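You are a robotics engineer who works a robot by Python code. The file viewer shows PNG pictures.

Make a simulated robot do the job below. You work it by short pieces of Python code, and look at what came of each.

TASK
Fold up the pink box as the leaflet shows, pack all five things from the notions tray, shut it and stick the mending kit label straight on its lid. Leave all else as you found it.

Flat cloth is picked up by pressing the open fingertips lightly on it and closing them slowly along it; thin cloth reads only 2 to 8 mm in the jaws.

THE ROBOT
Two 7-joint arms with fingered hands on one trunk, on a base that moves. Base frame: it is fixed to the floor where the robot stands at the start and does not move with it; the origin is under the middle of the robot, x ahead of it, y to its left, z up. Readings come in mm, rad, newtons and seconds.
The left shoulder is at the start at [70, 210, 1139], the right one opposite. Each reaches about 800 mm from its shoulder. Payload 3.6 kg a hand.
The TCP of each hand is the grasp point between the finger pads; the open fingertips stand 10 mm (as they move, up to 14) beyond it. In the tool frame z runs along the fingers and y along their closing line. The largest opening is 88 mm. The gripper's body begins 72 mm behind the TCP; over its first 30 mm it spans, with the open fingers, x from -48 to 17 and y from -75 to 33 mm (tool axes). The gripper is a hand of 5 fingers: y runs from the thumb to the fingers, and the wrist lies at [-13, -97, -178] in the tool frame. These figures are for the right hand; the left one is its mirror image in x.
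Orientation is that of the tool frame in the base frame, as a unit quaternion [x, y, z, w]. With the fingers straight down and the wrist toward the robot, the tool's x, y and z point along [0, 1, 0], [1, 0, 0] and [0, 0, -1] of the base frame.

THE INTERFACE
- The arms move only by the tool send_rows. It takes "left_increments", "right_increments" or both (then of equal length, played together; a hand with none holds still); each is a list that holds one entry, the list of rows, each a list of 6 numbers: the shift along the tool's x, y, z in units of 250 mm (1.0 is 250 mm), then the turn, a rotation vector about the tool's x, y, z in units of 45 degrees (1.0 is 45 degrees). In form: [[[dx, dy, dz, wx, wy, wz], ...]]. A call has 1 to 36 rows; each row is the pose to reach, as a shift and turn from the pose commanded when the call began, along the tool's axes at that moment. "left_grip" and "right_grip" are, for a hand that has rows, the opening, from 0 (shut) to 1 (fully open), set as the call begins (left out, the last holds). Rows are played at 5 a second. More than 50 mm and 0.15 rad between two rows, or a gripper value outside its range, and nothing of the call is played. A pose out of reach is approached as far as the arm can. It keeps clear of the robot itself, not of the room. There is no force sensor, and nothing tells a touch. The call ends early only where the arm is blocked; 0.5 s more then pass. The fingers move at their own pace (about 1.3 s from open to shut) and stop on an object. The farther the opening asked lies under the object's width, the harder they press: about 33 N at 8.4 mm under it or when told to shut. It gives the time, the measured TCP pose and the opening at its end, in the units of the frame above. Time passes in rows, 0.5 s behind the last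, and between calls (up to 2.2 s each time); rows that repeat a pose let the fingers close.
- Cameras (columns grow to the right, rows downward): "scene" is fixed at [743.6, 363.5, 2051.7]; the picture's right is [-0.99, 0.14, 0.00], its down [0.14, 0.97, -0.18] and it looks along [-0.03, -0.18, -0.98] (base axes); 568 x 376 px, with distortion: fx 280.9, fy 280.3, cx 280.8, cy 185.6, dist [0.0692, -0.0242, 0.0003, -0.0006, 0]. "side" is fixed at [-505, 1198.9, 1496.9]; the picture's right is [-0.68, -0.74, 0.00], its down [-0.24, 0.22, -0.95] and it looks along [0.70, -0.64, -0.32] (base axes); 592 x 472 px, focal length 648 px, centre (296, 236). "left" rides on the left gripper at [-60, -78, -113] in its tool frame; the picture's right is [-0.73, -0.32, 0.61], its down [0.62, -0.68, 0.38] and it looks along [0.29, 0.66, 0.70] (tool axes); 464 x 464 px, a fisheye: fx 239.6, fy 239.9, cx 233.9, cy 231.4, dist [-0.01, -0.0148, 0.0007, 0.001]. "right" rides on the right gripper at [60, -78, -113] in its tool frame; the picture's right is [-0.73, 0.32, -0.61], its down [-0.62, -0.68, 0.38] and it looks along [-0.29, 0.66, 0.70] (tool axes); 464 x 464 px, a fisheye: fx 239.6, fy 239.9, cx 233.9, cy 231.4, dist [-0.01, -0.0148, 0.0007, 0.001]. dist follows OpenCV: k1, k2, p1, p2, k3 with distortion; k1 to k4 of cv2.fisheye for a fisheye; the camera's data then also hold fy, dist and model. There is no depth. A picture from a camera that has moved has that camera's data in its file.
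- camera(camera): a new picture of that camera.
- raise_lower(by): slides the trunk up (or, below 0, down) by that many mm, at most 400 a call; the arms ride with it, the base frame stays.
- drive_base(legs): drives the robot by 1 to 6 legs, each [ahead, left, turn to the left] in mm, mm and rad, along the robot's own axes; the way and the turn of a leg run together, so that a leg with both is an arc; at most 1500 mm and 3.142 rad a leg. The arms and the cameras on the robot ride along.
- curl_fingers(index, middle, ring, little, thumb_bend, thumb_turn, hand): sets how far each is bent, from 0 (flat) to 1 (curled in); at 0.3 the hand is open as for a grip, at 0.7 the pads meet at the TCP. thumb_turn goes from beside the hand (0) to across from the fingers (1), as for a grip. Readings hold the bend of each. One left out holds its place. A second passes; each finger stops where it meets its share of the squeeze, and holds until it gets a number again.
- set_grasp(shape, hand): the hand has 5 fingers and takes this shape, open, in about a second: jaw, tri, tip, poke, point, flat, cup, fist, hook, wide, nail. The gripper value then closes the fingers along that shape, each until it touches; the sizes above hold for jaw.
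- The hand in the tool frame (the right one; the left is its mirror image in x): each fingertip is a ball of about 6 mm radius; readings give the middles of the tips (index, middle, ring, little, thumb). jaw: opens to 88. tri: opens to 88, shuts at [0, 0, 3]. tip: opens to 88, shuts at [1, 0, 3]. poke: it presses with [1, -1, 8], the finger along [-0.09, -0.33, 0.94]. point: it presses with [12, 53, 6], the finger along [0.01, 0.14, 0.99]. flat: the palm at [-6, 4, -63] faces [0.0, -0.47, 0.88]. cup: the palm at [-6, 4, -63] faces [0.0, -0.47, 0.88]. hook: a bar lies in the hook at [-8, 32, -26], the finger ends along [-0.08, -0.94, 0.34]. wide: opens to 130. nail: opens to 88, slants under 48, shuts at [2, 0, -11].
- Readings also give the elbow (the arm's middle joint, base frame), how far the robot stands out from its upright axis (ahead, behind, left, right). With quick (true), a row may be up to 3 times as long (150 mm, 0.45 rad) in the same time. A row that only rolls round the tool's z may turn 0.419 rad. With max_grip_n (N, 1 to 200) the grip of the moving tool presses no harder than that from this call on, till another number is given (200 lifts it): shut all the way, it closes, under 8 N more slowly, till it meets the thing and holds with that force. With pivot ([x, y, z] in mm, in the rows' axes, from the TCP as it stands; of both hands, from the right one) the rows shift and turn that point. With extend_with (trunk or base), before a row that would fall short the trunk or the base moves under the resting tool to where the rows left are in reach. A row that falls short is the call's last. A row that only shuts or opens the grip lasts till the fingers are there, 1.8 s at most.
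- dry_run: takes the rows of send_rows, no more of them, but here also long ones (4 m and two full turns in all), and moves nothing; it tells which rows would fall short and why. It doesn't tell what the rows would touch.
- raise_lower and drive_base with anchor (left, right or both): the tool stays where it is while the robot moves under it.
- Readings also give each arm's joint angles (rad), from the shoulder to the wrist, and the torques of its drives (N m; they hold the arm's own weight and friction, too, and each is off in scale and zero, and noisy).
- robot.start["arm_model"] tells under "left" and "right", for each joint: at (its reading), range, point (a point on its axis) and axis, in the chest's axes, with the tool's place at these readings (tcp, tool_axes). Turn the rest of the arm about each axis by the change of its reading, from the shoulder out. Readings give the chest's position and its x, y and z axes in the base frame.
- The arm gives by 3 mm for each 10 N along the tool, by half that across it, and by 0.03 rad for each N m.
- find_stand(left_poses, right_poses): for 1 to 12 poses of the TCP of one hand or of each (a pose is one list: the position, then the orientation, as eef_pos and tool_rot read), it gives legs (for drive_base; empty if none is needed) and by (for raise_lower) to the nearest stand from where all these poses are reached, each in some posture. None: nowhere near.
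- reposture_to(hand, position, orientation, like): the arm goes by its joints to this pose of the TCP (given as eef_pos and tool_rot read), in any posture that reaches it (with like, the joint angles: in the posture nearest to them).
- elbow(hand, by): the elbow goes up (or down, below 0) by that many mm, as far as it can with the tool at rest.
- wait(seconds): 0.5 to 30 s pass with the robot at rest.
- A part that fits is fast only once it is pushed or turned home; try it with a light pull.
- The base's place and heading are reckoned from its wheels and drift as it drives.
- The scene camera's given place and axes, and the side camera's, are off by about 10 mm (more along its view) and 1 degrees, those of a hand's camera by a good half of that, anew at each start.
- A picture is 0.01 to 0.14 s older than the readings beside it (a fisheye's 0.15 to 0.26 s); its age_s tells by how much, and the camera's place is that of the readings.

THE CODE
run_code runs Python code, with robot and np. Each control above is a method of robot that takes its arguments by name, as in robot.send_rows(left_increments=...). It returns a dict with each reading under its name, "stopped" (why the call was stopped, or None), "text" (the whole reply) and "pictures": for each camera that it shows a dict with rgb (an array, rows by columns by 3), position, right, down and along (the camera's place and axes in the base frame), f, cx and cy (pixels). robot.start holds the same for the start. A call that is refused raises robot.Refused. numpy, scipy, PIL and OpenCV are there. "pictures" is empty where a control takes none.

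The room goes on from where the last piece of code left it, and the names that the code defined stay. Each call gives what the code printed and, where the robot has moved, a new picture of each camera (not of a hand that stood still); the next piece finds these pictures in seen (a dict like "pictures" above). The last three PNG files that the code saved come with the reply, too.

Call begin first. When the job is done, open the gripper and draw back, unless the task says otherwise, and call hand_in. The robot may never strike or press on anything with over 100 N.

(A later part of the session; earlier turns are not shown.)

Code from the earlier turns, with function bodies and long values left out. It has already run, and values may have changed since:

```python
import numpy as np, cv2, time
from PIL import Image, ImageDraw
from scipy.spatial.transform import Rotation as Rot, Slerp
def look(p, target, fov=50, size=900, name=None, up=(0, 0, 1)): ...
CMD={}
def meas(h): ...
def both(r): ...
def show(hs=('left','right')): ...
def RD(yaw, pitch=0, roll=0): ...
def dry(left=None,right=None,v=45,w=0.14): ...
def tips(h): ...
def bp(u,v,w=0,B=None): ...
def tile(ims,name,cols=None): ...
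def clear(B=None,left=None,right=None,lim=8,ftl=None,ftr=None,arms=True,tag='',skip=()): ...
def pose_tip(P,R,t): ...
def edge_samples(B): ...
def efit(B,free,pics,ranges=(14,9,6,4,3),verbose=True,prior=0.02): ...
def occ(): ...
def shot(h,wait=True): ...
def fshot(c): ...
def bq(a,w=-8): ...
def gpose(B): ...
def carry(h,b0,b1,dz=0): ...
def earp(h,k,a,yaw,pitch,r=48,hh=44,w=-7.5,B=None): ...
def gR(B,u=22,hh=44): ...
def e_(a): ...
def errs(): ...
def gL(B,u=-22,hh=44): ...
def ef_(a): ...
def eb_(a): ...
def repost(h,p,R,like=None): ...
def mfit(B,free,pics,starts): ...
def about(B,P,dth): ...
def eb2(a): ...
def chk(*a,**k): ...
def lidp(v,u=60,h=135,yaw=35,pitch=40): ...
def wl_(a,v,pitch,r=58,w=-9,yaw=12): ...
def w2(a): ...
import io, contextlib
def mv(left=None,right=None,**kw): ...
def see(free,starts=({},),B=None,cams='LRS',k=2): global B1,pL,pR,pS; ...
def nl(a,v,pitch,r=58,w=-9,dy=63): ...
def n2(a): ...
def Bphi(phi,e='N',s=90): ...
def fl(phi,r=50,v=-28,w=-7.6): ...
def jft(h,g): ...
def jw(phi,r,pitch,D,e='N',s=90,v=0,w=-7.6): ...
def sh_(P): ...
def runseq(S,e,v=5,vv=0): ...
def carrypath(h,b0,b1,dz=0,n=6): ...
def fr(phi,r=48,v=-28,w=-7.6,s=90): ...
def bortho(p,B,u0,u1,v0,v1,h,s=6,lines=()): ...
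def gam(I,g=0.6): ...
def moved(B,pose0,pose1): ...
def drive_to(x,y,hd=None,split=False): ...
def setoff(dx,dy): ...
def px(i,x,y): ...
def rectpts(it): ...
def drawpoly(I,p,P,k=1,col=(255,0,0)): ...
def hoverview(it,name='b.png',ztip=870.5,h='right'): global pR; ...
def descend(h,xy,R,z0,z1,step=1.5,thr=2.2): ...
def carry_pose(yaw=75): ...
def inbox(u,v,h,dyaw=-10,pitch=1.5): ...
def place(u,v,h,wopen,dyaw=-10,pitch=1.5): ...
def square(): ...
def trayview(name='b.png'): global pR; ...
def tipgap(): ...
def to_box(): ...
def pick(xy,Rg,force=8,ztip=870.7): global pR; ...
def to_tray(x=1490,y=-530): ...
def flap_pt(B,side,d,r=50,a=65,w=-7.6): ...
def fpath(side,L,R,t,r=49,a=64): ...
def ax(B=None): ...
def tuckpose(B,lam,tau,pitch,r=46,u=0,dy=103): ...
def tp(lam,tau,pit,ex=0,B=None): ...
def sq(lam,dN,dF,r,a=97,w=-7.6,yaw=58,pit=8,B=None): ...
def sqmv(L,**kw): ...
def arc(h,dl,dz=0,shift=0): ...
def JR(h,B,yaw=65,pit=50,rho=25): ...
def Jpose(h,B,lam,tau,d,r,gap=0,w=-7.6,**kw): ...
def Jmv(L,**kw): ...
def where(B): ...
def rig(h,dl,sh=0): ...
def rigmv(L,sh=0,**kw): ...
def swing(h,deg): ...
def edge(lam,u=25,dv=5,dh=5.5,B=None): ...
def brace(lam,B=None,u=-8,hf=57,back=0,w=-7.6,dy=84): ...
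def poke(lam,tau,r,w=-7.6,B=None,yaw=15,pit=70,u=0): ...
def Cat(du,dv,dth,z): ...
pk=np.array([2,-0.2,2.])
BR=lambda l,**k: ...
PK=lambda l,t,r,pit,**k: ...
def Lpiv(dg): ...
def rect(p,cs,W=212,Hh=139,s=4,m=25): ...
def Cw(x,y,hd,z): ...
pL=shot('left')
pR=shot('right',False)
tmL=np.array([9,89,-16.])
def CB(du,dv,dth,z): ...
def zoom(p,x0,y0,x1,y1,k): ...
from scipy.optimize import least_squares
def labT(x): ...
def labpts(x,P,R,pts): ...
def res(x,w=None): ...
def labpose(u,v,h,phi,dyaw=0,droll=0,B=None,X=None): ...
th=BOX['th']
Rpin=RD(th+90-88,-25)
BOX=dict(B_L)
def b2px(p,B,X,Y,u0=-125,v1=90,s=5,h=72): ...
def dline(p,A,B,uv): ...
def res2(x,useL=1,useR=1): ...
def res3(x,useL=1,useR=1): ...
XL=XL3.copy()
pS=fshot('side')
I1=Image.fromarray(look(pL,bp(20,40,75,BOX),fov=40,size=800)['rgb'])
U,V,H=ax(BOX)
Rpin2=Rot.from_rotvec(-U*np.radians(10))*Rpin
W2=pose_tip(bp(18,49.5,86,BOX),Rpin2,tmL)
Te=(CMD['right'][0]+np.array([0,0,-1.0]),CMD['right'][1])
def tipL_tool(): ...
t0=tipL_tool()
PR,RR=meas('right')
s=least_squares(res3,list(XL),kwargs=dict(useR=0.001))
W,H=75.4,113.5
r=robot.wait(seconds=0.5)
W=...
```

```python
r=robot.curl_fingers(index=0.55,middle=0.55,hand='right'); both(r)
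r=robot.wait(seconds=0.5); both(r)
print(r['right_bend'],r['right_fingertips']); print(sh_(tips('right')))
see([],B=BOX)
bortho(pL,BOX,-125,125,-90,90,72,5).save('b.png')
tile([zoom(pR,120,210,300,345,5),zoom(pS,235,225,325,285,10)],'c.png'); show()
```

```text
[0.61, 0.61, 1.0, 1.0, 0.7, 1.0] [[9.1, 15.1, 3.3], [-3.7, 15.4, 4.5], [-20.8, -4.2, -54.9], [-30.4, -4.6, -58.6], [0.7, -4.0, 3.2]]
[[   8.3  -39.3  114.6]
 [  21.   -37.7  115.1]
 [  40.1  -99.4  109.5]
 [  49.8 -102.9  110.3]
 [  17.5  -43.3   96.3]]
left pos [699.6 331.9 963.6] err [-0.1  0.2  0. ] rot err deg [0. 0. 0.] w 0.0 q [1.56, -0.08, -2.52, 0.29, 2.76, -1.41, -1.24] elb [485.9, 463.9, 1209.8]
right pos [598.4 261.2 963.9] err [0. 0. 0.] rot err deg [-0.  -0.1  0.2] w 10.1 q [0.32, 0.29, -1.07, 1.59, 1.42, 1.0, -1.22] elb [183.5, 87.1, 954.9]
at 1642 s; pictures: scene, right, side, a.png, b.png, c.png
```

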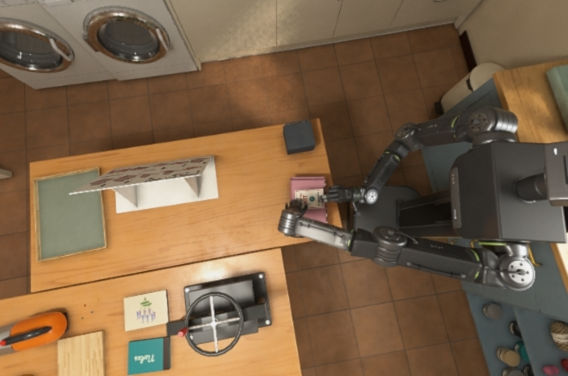

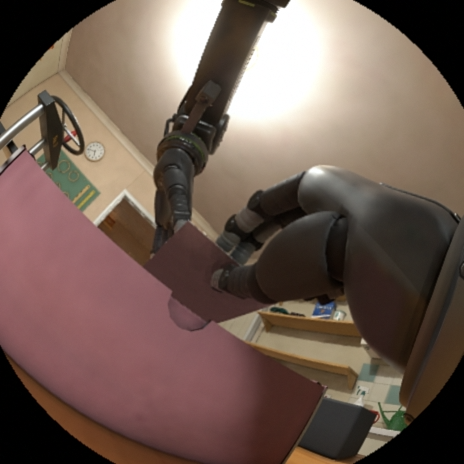

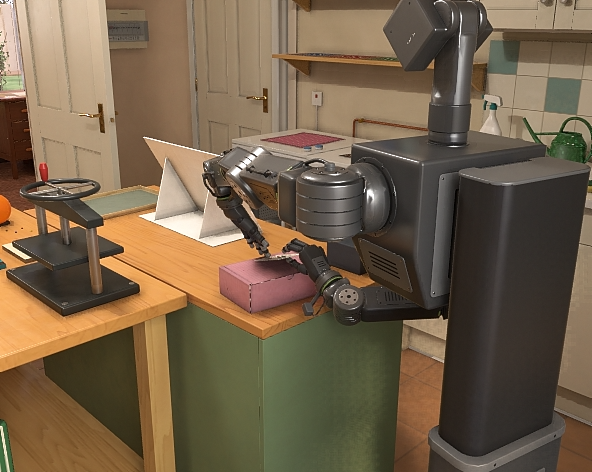

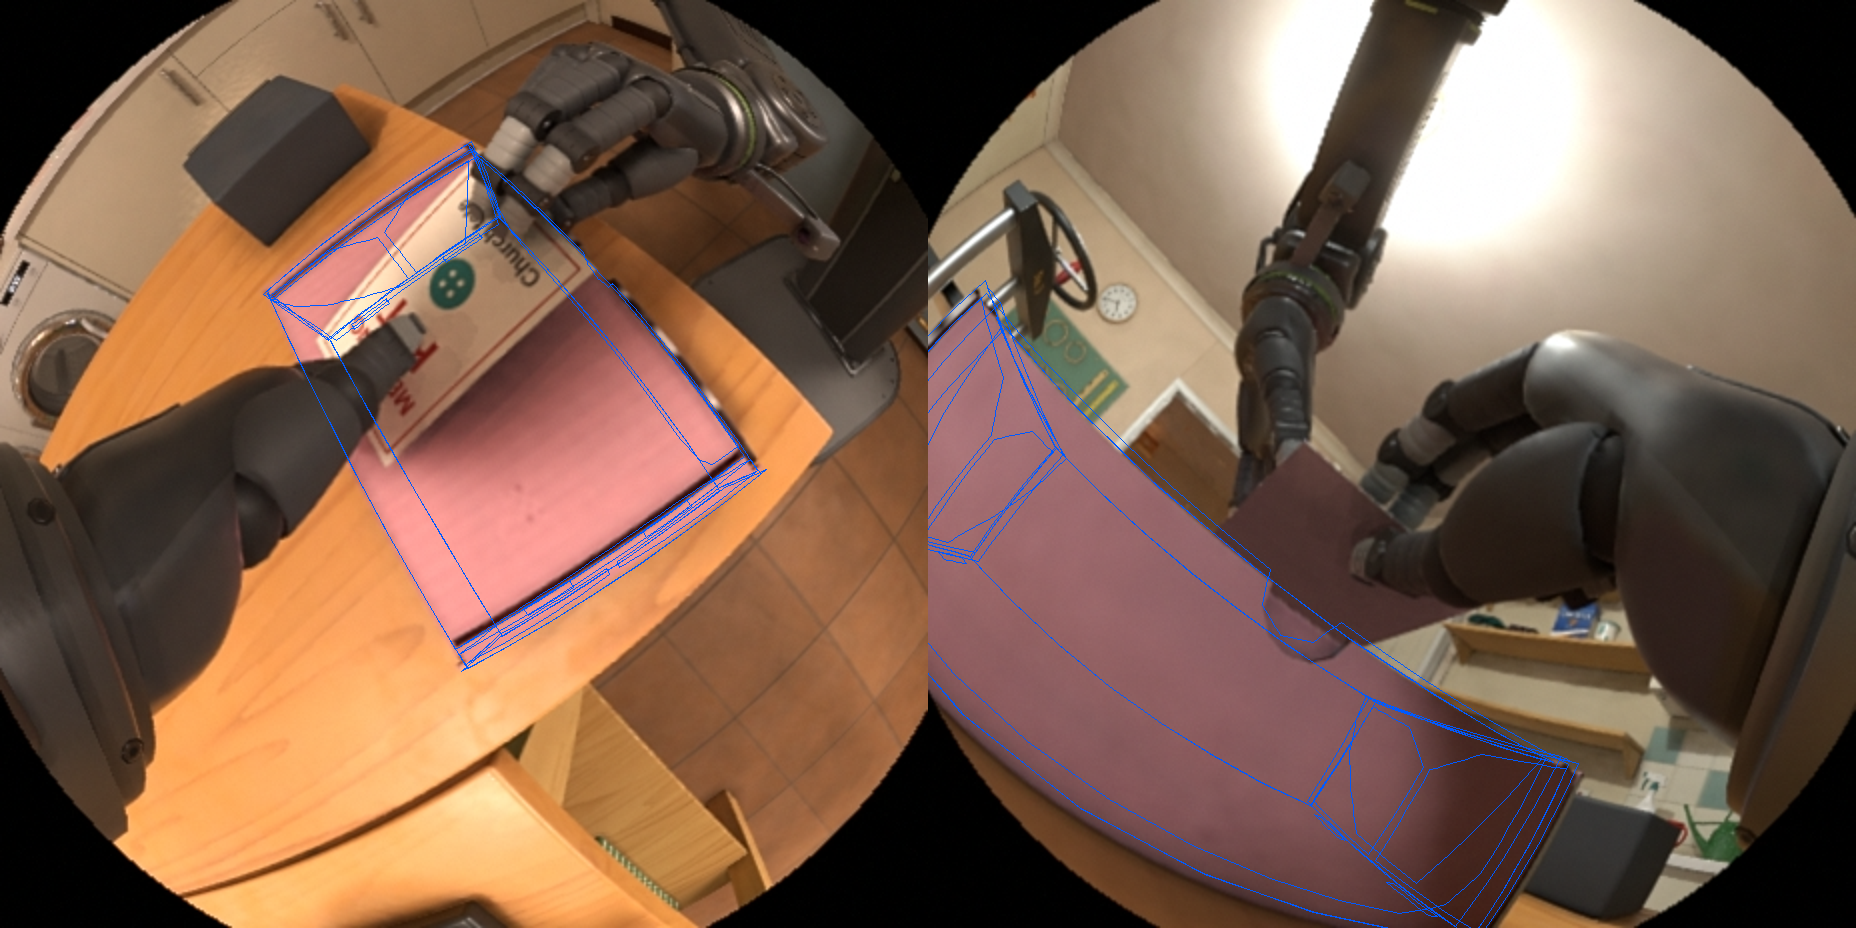

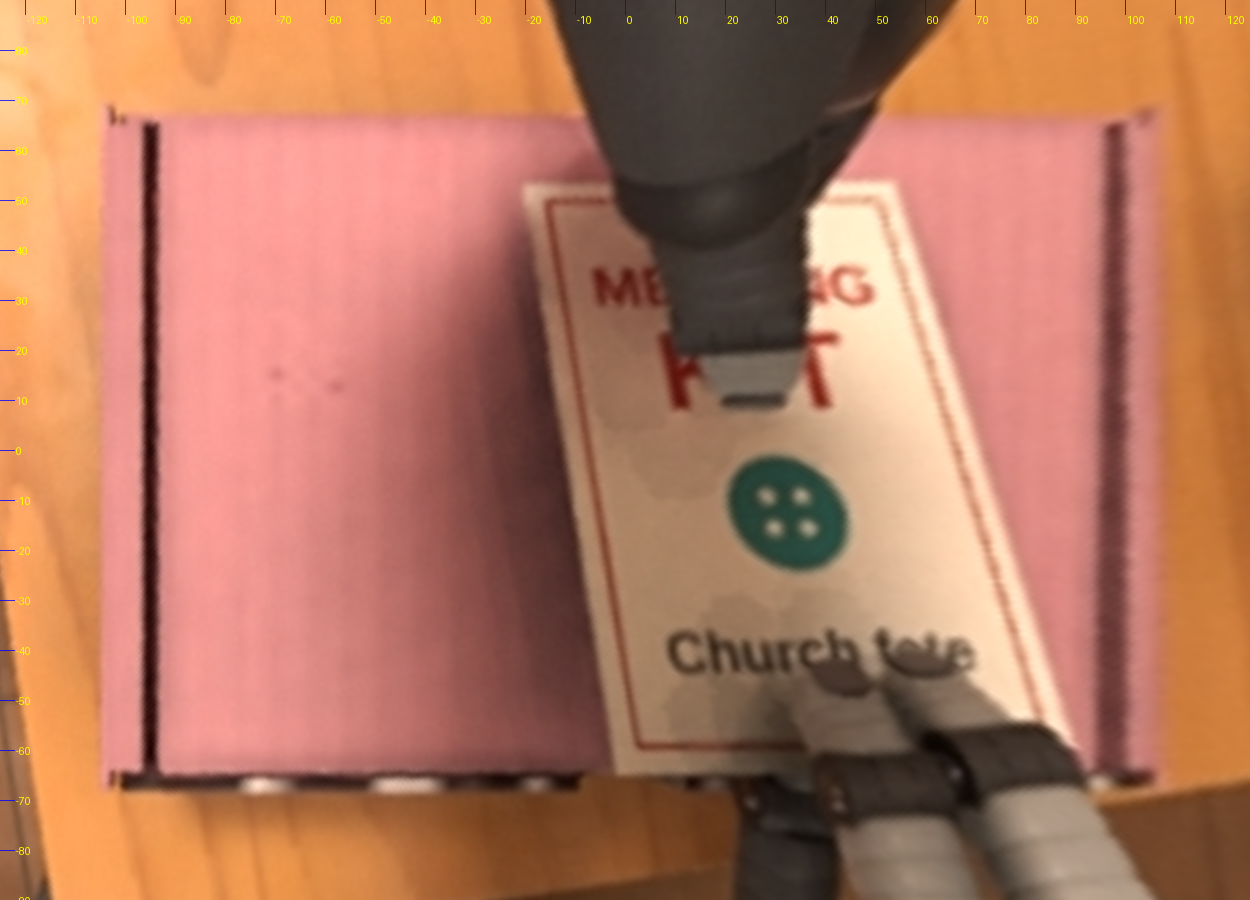

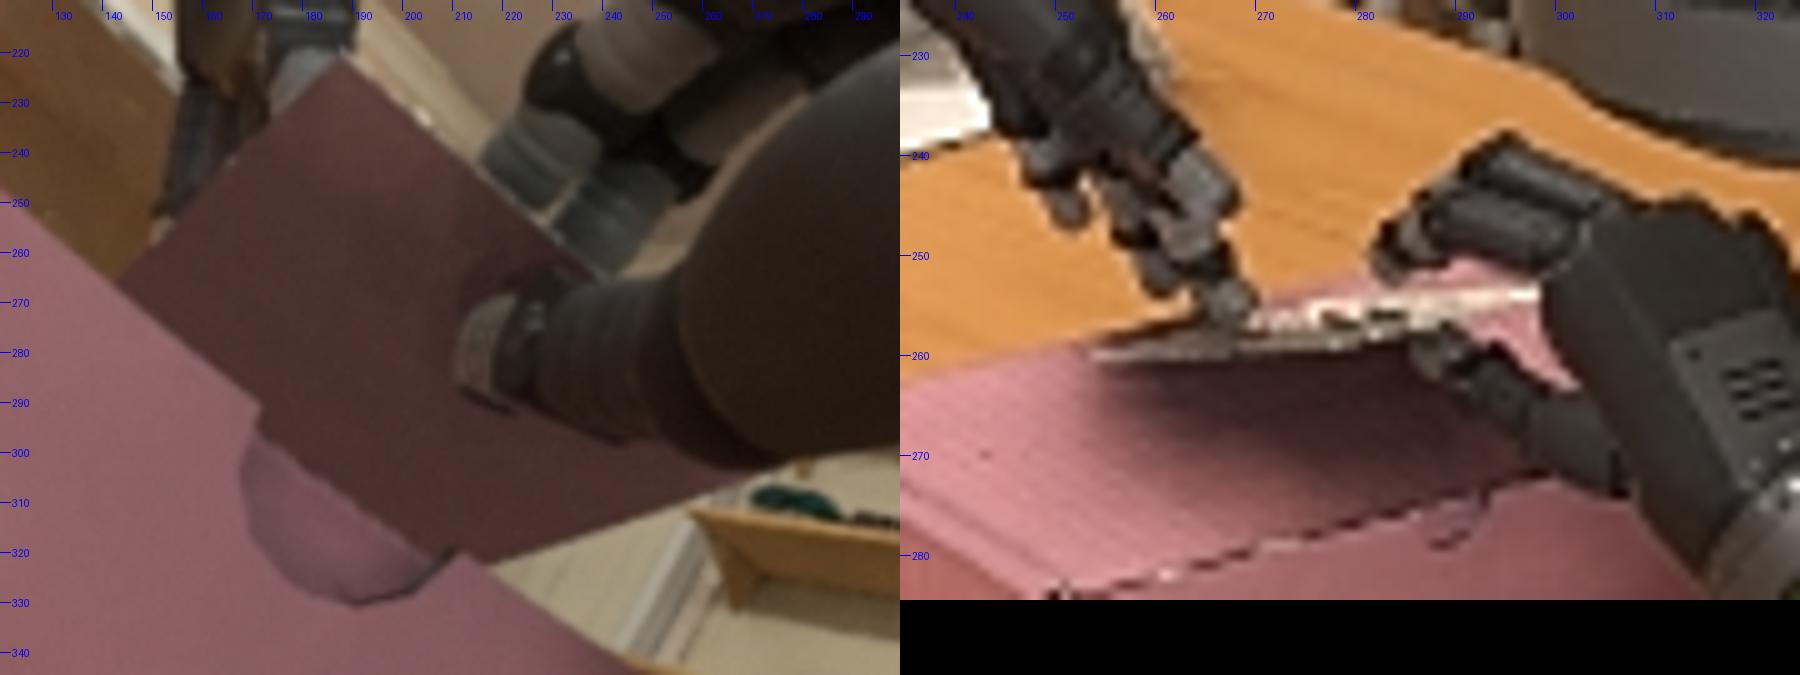

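```python
P0,R0=CMD['right']
Wa=(P0-V*5-H*5,R0); Wb=(P0-V*12-H*9,R0); Wc=(P0-V*30-H*11,R0)
for W in (Wa,Wb,Wc): clear(BOX,right=W,lim=12)
assert mv(right=[Wa],v=1.5,w=0.01,hold=1)
see([],B=BOX); I1=bortho(pL,BOX,-60,110,-80,80,70,5)
print(sh_(tips('right'))[4])
tile([I1,zoom(pS,235,225,325,285,10)],'b.png'); show()
```

```text
hands 585 (arm/arm) L-bw:rgT=3 | L-lid:mdT=-2,rgT=2,ixT=8 | right IK err 318 q [-0.25, 0.54, -0.25, 0.19, 0.53, 1.01, 0.36]
 hands 617 (arm/arm) L-bw:rgT=3 | L-lid:mdT=-2,rgT=2,ixT=8 | right IK err 955 q [-0.33, 0.74, -1.05, 0.19, 1.79, 0.5, 0.17]
 hands 626 (arm/arm) L-bw:rgT=3 | L-lid:mdT=-2,rgT=2,ixT=8 | right IK err 1320 q [-0.43, 0.74, -0.54, 0.19, 1.51, 0.37, 0.08]
NOT MOVED: right hand would fall short: row 9, 10, 11, 12, 13, 14, 15, 16, 17, 18, 19, 20, 21, 22 (row 9: joint 6 at its end (1 is at the shoulder); short by 16.0 mm and 0.0 rad; no clear posture reaches the last pose from here; with extend_with the robot looks for a place from which the rows are in reach)
right fingertips at the last pose, as now bent (base frame): [[40.0, -302.0, 414.0], [39.0, -314.0, 415.0], [-26.0, -323.0,
Traceback (most recent call last):
  File "code256", line 4, in <module>
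    assert mv(right=[Wa],v=1.5,w=0.01,hold=1)
           ~~^^^^^^^^^^^^^^^^^^^^^^^^^^^^^^^^
AssertionError
at 1642 s; pictures: scene, side
```

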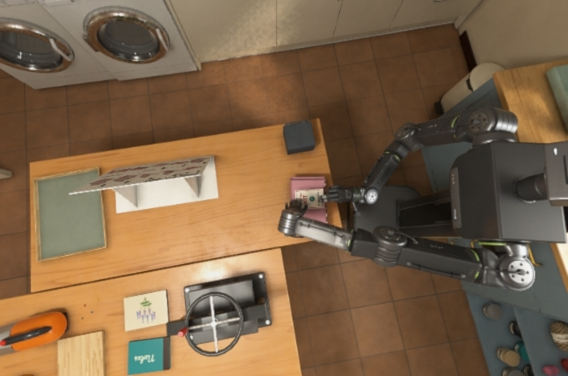

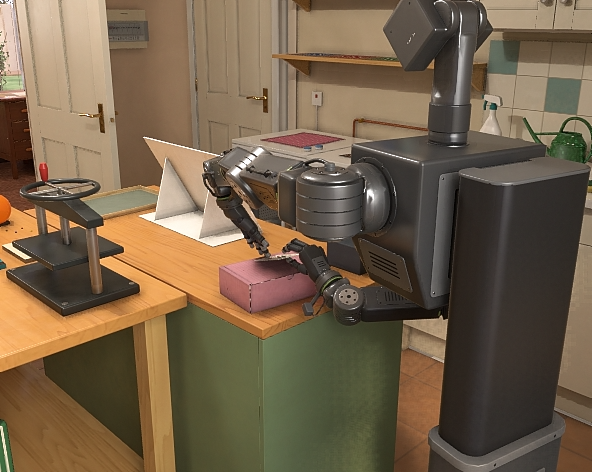

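```python
U,V,H=ax(BOX); print(U,V,H)
def near(h,W,lim):
    d=np.linalg.norm(W[0]-CMD[h][0]); a=np.degrees((W[1]*CMD[h][1].inv()).magnitude())
    assert d<lim and a<max(3,lim/2),(d,a); return W
P0,R0=CMD['right']
Wa=(P0-V*5-H*5,R0); Wb=(P0-V*12-H*9,R0); Wc=(P0-V*30-H*11,R0)
for W in (Wa,Wb,Wc): clear(BOX,right=W,lim=12)
assert mv(right=[near('right',Wa,10)],v=1.5,w=0.01,hold=1)
see([],B=BOX); I1=bortho(pL,BOX,-60,110,-80,80,70,5)
print(sh_(tips('right'))[4])
tile([I1,zoom(pS,235,225,325,285,10)],'b.png'); show()
```

```text
[-0.2 -1.  -0. ] [ 1.  -0.2  0. ] [ 0. -0.  1.]
 hands 47 (thT/ixT) L-bw:rgT=3 | L-lid:mdT=-2,rgT=2,ixT=8 | R-fw:th2=6,th1=11 | R-lid:th2=7 | R-tuck:th2=8
 hands 54 (thT/ixT) L-bw:rgT=3 | L-lid:mdT=-2,rgT=2,ixT=8 | R-fw:th2=4 | R-lid:th2=6,thT=12 | R-tuck:th2=6
 hands 72 (thT/ixT) L-bw:rgT=3 | L-lid:mdT=-2,rgT=2,ixT=8 | R-fw:thT=10 | R-lid:thT=12
[ 17.5 -48.5  91. ]
left pos [699.6 330.9 962.7] err [-0.1 -0.8 -0.9] rot err deg [0.1 0.1 0. ] w 0.0 q [1.56, -0.08, -2.52, 0.29, 2.76, -1.41, -1.24] elb [486.9, 463.6, 1209.6]
right pos [593.3 262.1 958.6] err [-0.2 -0.  -0.3] rot err deg [0.  0.1 0.3] w 12.4 q [0.3, 0.29, -1.08, 1.59, 1.41, 1.01, -1.21] elb [182.3, 85.7, 951.1]
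at 1644 s; pictures: scene, right, side, a.png, b.png
```

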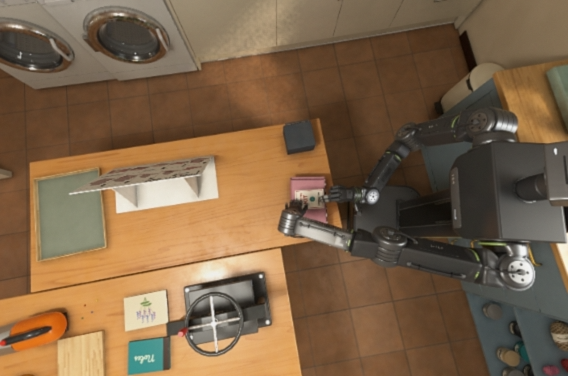

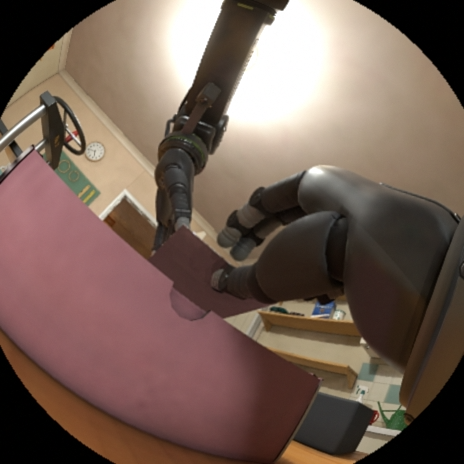

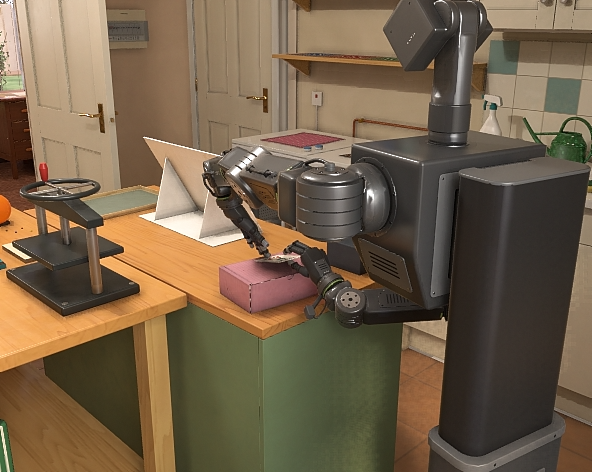

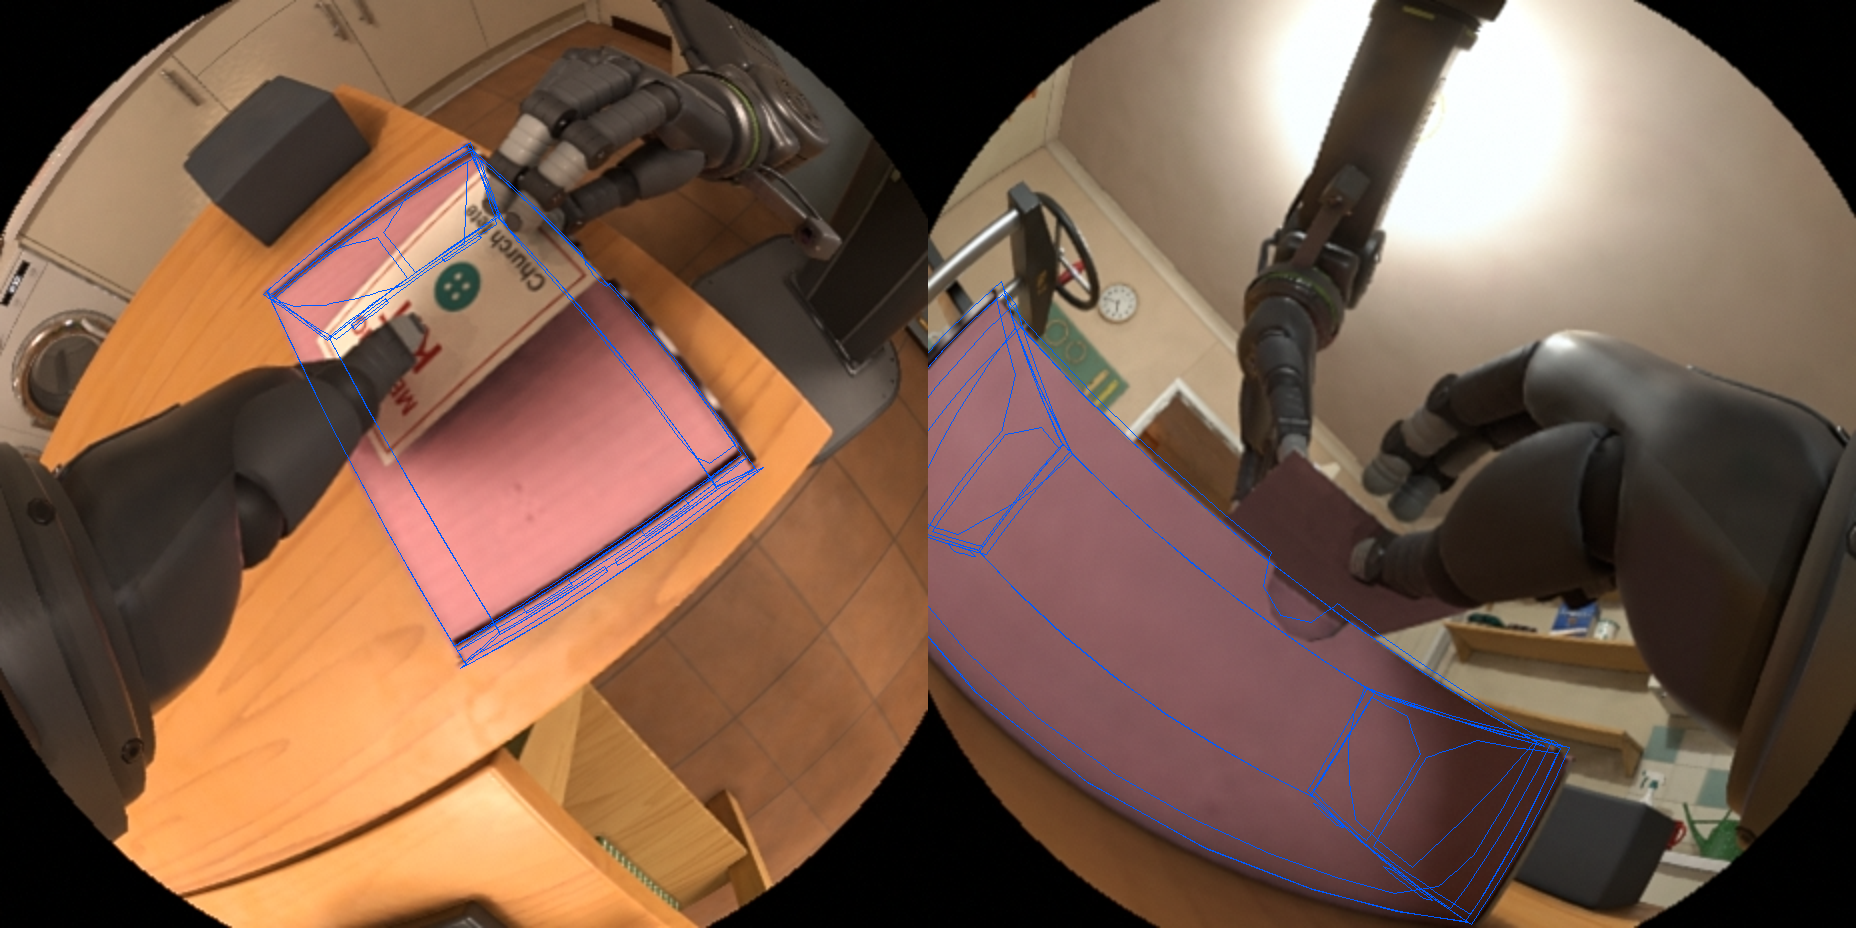

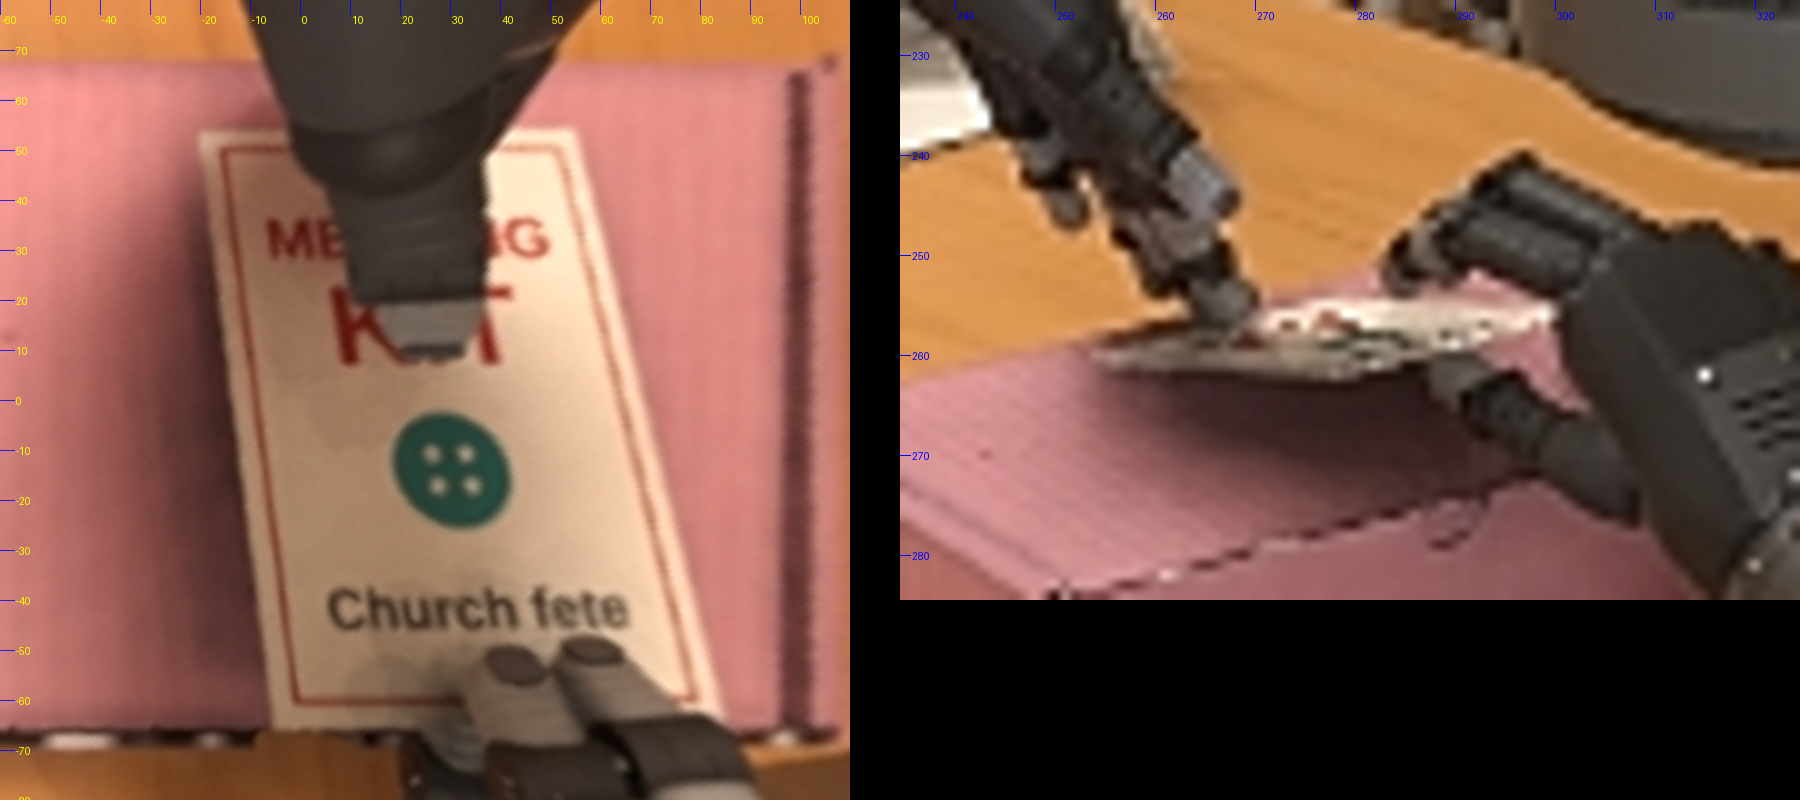

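```python
Wb=(P0-V*12-H*8,R0); Wc=(P0-V*22-H*11,R0); Wd=(P0-V*45-H*11,R0)
assert mv(right=[near('right',Wb,12),near('right',Wc,22)],v=1.5,w=0.01,hold=1)
assert mv(right=[near('right',Wd,30)],v=4,w=0.01,hold=1)
see([],B=BOX); I1=bortho(pL,BOX,-125,125,-90,90,70,5)
I1.save('b.png'); zoom(pS,215,225,335,320,8).save('c.png'); show()
```

```text
left pos [699.8 331.5 962.3] err [ 0.1 -0.2 -1.3] rot err deg [ 0.5 -0.  -0.2] w 0.0 q [1.56, -0.09, -2.52, 0.29, 2.75, -1.41, -1.24] elb [487.8, 465.2, 1207.7]
right pos [555.  270.1 952.3] err [ 0.8  0.5 -0.6] rot err deg [0.  0.1 0.3] w 11.7 q [0.22, 0.32, -1.1, 1.68, 1.36, 1.05, -1.24] elb [151.0, 84.7, 948.6]
at 1650 s; pictures: scene, right, side, a.png, b.png, c.png
```

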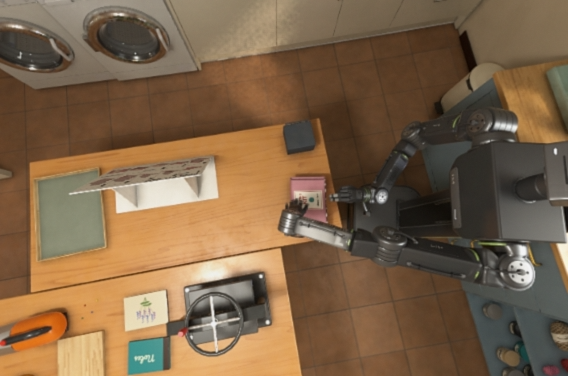

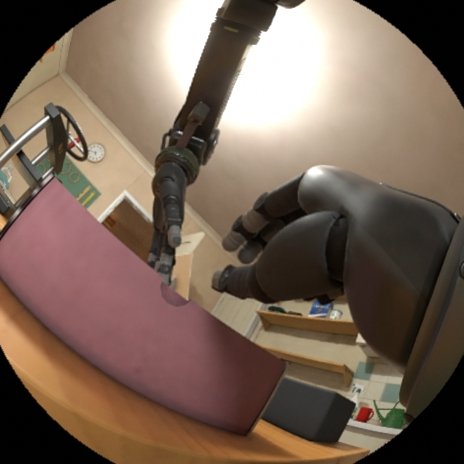

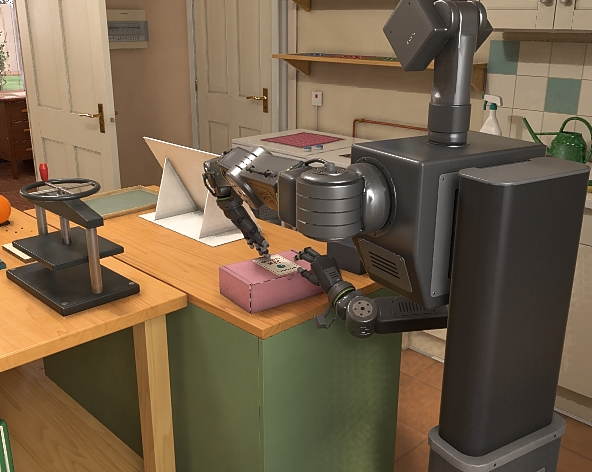

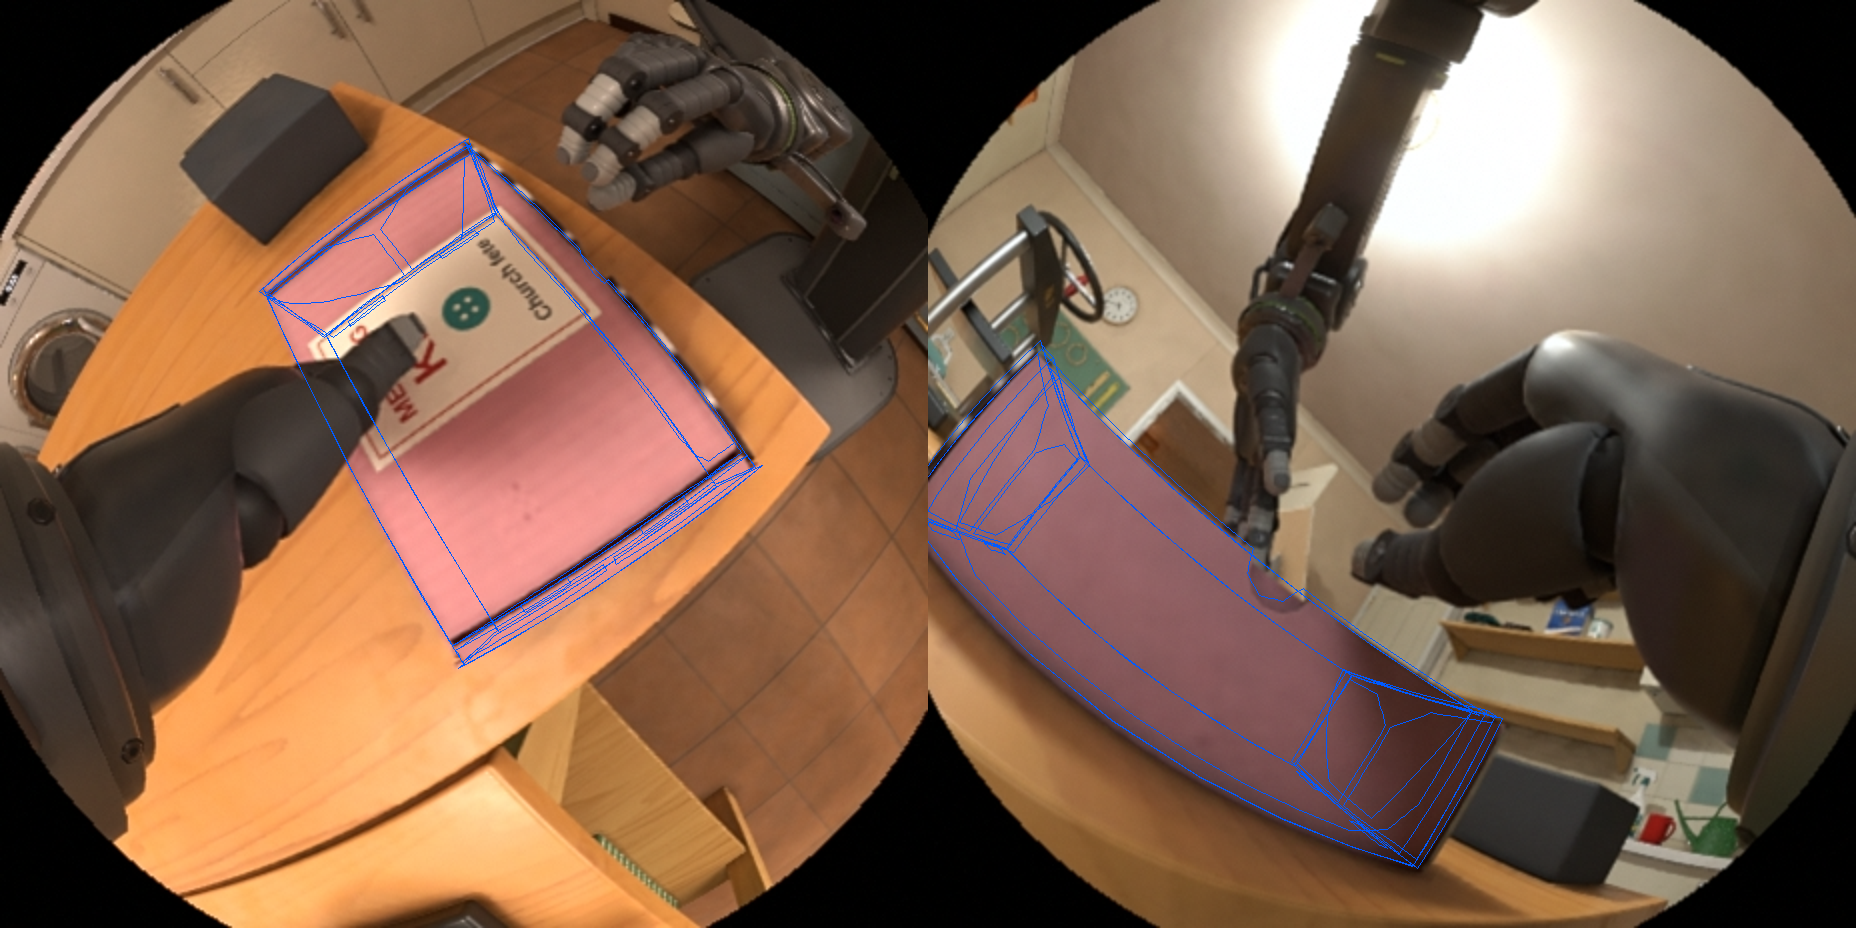

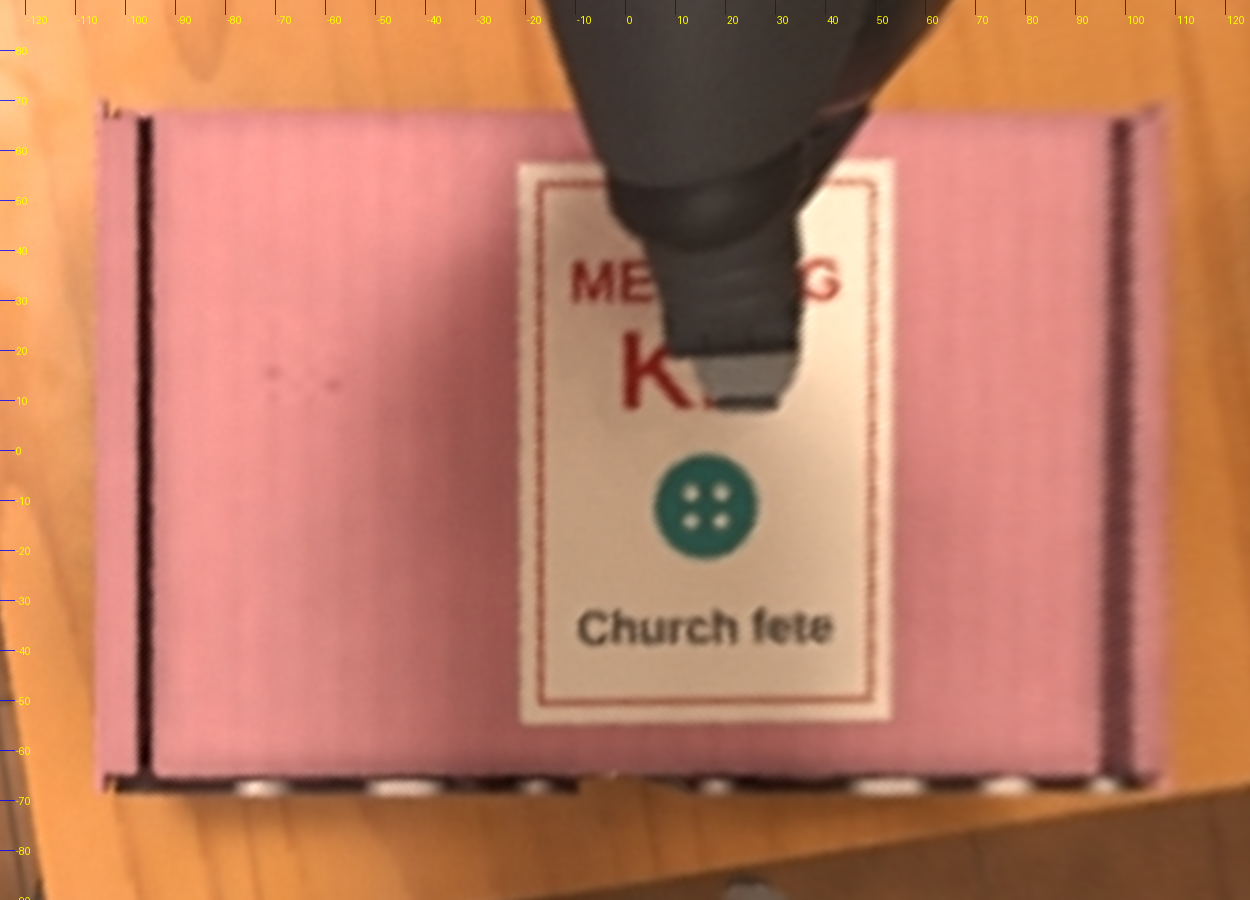

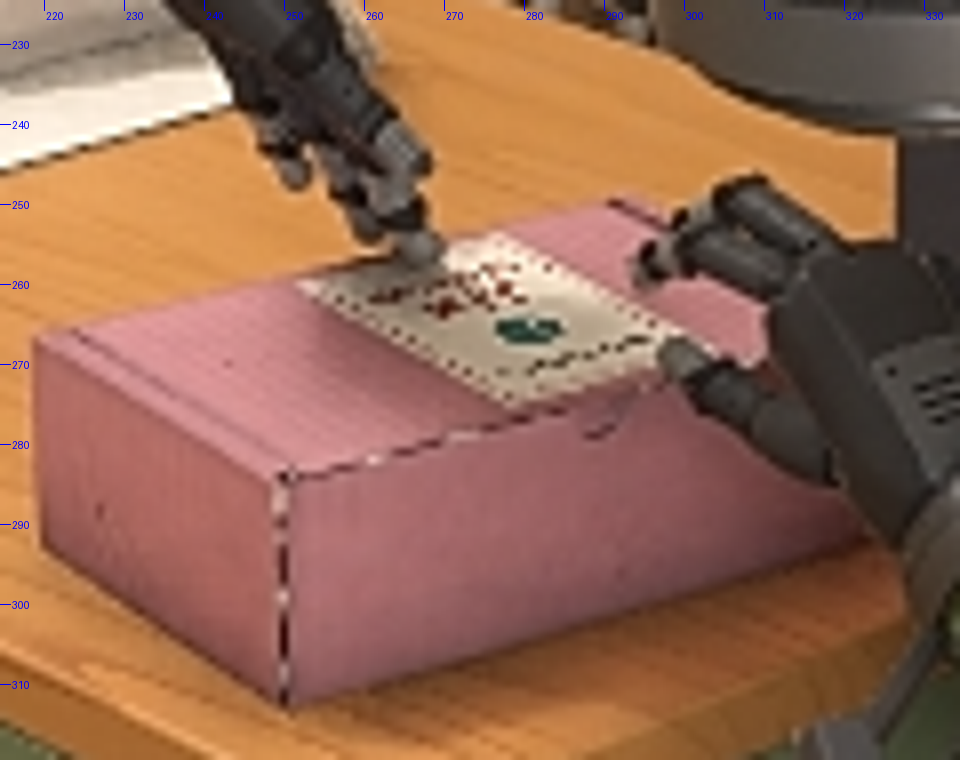

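```python
PL0,RL0=CMD['left']
assert mv(left=[near('left',(PL0+H*25,RL0),30)],v=4,w=0.02,hold=0)
Wv=pose_tip(bp(-110,40,190,BOX),RD(th+90-80,-15),tmL)
Wm=pose_tip(bp(-10,45,150,BOX),Rpin,tmL)
assert mv(left=[Wm,Wv],v=14,w=0.06,hold=1)
PR0,RR0=CMD['right']
assert mv(right=[(PR0-V*15+H*20,RR0),(PR0-V*15+H*130,RR0)],v=14,w=0.06,hold=1)
see([],B=BOX); bortho(pL,BOX,-125,125,-90,90,70,5).save('b.png')
for pit in (0,10,20,30):
  for dyaw in (0,30,60):
    R=RD(th+90+dyaw,pit)
    ws=[pose_tip(bp(16,0,190,BOX),R,pk),pose_tip(bp(16,0,76,BOX),R,pk),pose_tip(bp(-12,50,76,BOX),R,pk),pose_tip(bp(45,-48,76,BOX),R,pk)]
    with contextlib.redirect_stdout(io.StringIO()): d=dry(right=ws)
    print(pit,dyaw,d['text'][:160].replace('\n',' '))
show()
```

```text
0 0 right hand would fall short: row 7, 8, 9, 10, 11, 12, 13, 14, 15, 16, 17, 18 (row 7: the arm would meet the robot's body; short by 7.0 mm and 0.087 rad; another
0 30 right hand would fall short: row 6, 7, 8, 9, 10, 11, 12, 13, 14, 15, 16, 17, 18, 19 (row 6: joint 5 at its end (1 is at the shoulder); short by 13.0 mm and 0.15
0 60 right hand would fall short: row 5, 6, 7, 8, 9, 10, 11, 12, 13, 14 (row 5: joint 5 at its end (1 is at the shoulder); short by 3.0 mm and 0.035 rad; another pos
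10 0 right hand would fall short: row 8, 9, 10, 11, 12, 13, 14, 15, 16, 17 (row 8: the arm would meet the robot's body; short by 14.0 mm and 0.157 rad; another postu
10 30 right hand would fall short: row 5, 6, 7, 8, 9, 10, 11, 12, 13, 14, 15, 16, 17 (row 5: joint 5 at its end (1 is at the shoulder); short by 9.0 mm and 0.105 rad;
10 60 every row is in reach right fingertips at the last pose, as now bent (base frame): [[603.0, 255.0, 941.0], [614.0, 246.0, 941.0], [600.0, 211.0, 994.0], [606.0,
20 0 right hand would fall short: row 8 (row 8: the arm would meet the robot's body; short by 8.0 mm and 0.07 rad; another posture of the arm reaches the last pose; 
20 30 right hand would fall short: row 5, 6, 7, 8, 9, 10, 11, 12, 13, 14, 15, 16 (row 5: joint 5 at its end (1 is at the shoulder); short by 10.0 mm and 0.087 rad; an
20 60 every row is in reach right fingertips at the last pose, as now bent (base frame): [[603.0, 254.0, 944.0], [614.0, 245.0, 945.0], [594.0, 203.0, 991.0], [599.0,
30 0 every row is in reach right fingertips at the last pose, as now bent (base frame): [[612.0, 235.0, 948.0], [609.0, 221.0, 948.0], [556.0, 219.0, 986.0], [552.0,
30 30 right hand would fall short: row 5, 6, 7, 8, 9, 10, 11 (row 5: joint 5 at its end (1 is at the shoulder); short by 8.0 mm and 0.07 rad; another posture of the a
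30 60 every row is in reach right fingertips at the last pose, as now bent (base frame): [[602.0, 253.0, 948.0], [613.0, 244.0, 948.0], [588.0, 197.0, 986.0], [593.0,
left pos [ 700.7  459.9 1060.5] err [ 2.7 -1.4 -0.1] rot err deg [ 0.5  0.3 -0. ] w 0.0 q [1.91, 0.67, -2.1, 1.27, 2.23, -1.12, -0.93] elb [482.9, 681.7, 1308.8]
right pos [ 538.5  272.6 1082. ] err [-0.9  0.3 -0.9] rot err deg [-0.2 -0.3  0.3] w 11.7 q [0.22, 0.33, -1.0, 2.11, 1.68, 0.93, -1.75] elb [152.8, 80.8, 951.2]
at 1658 s; pictures: scene, right, left, side, a.png, b.png
```

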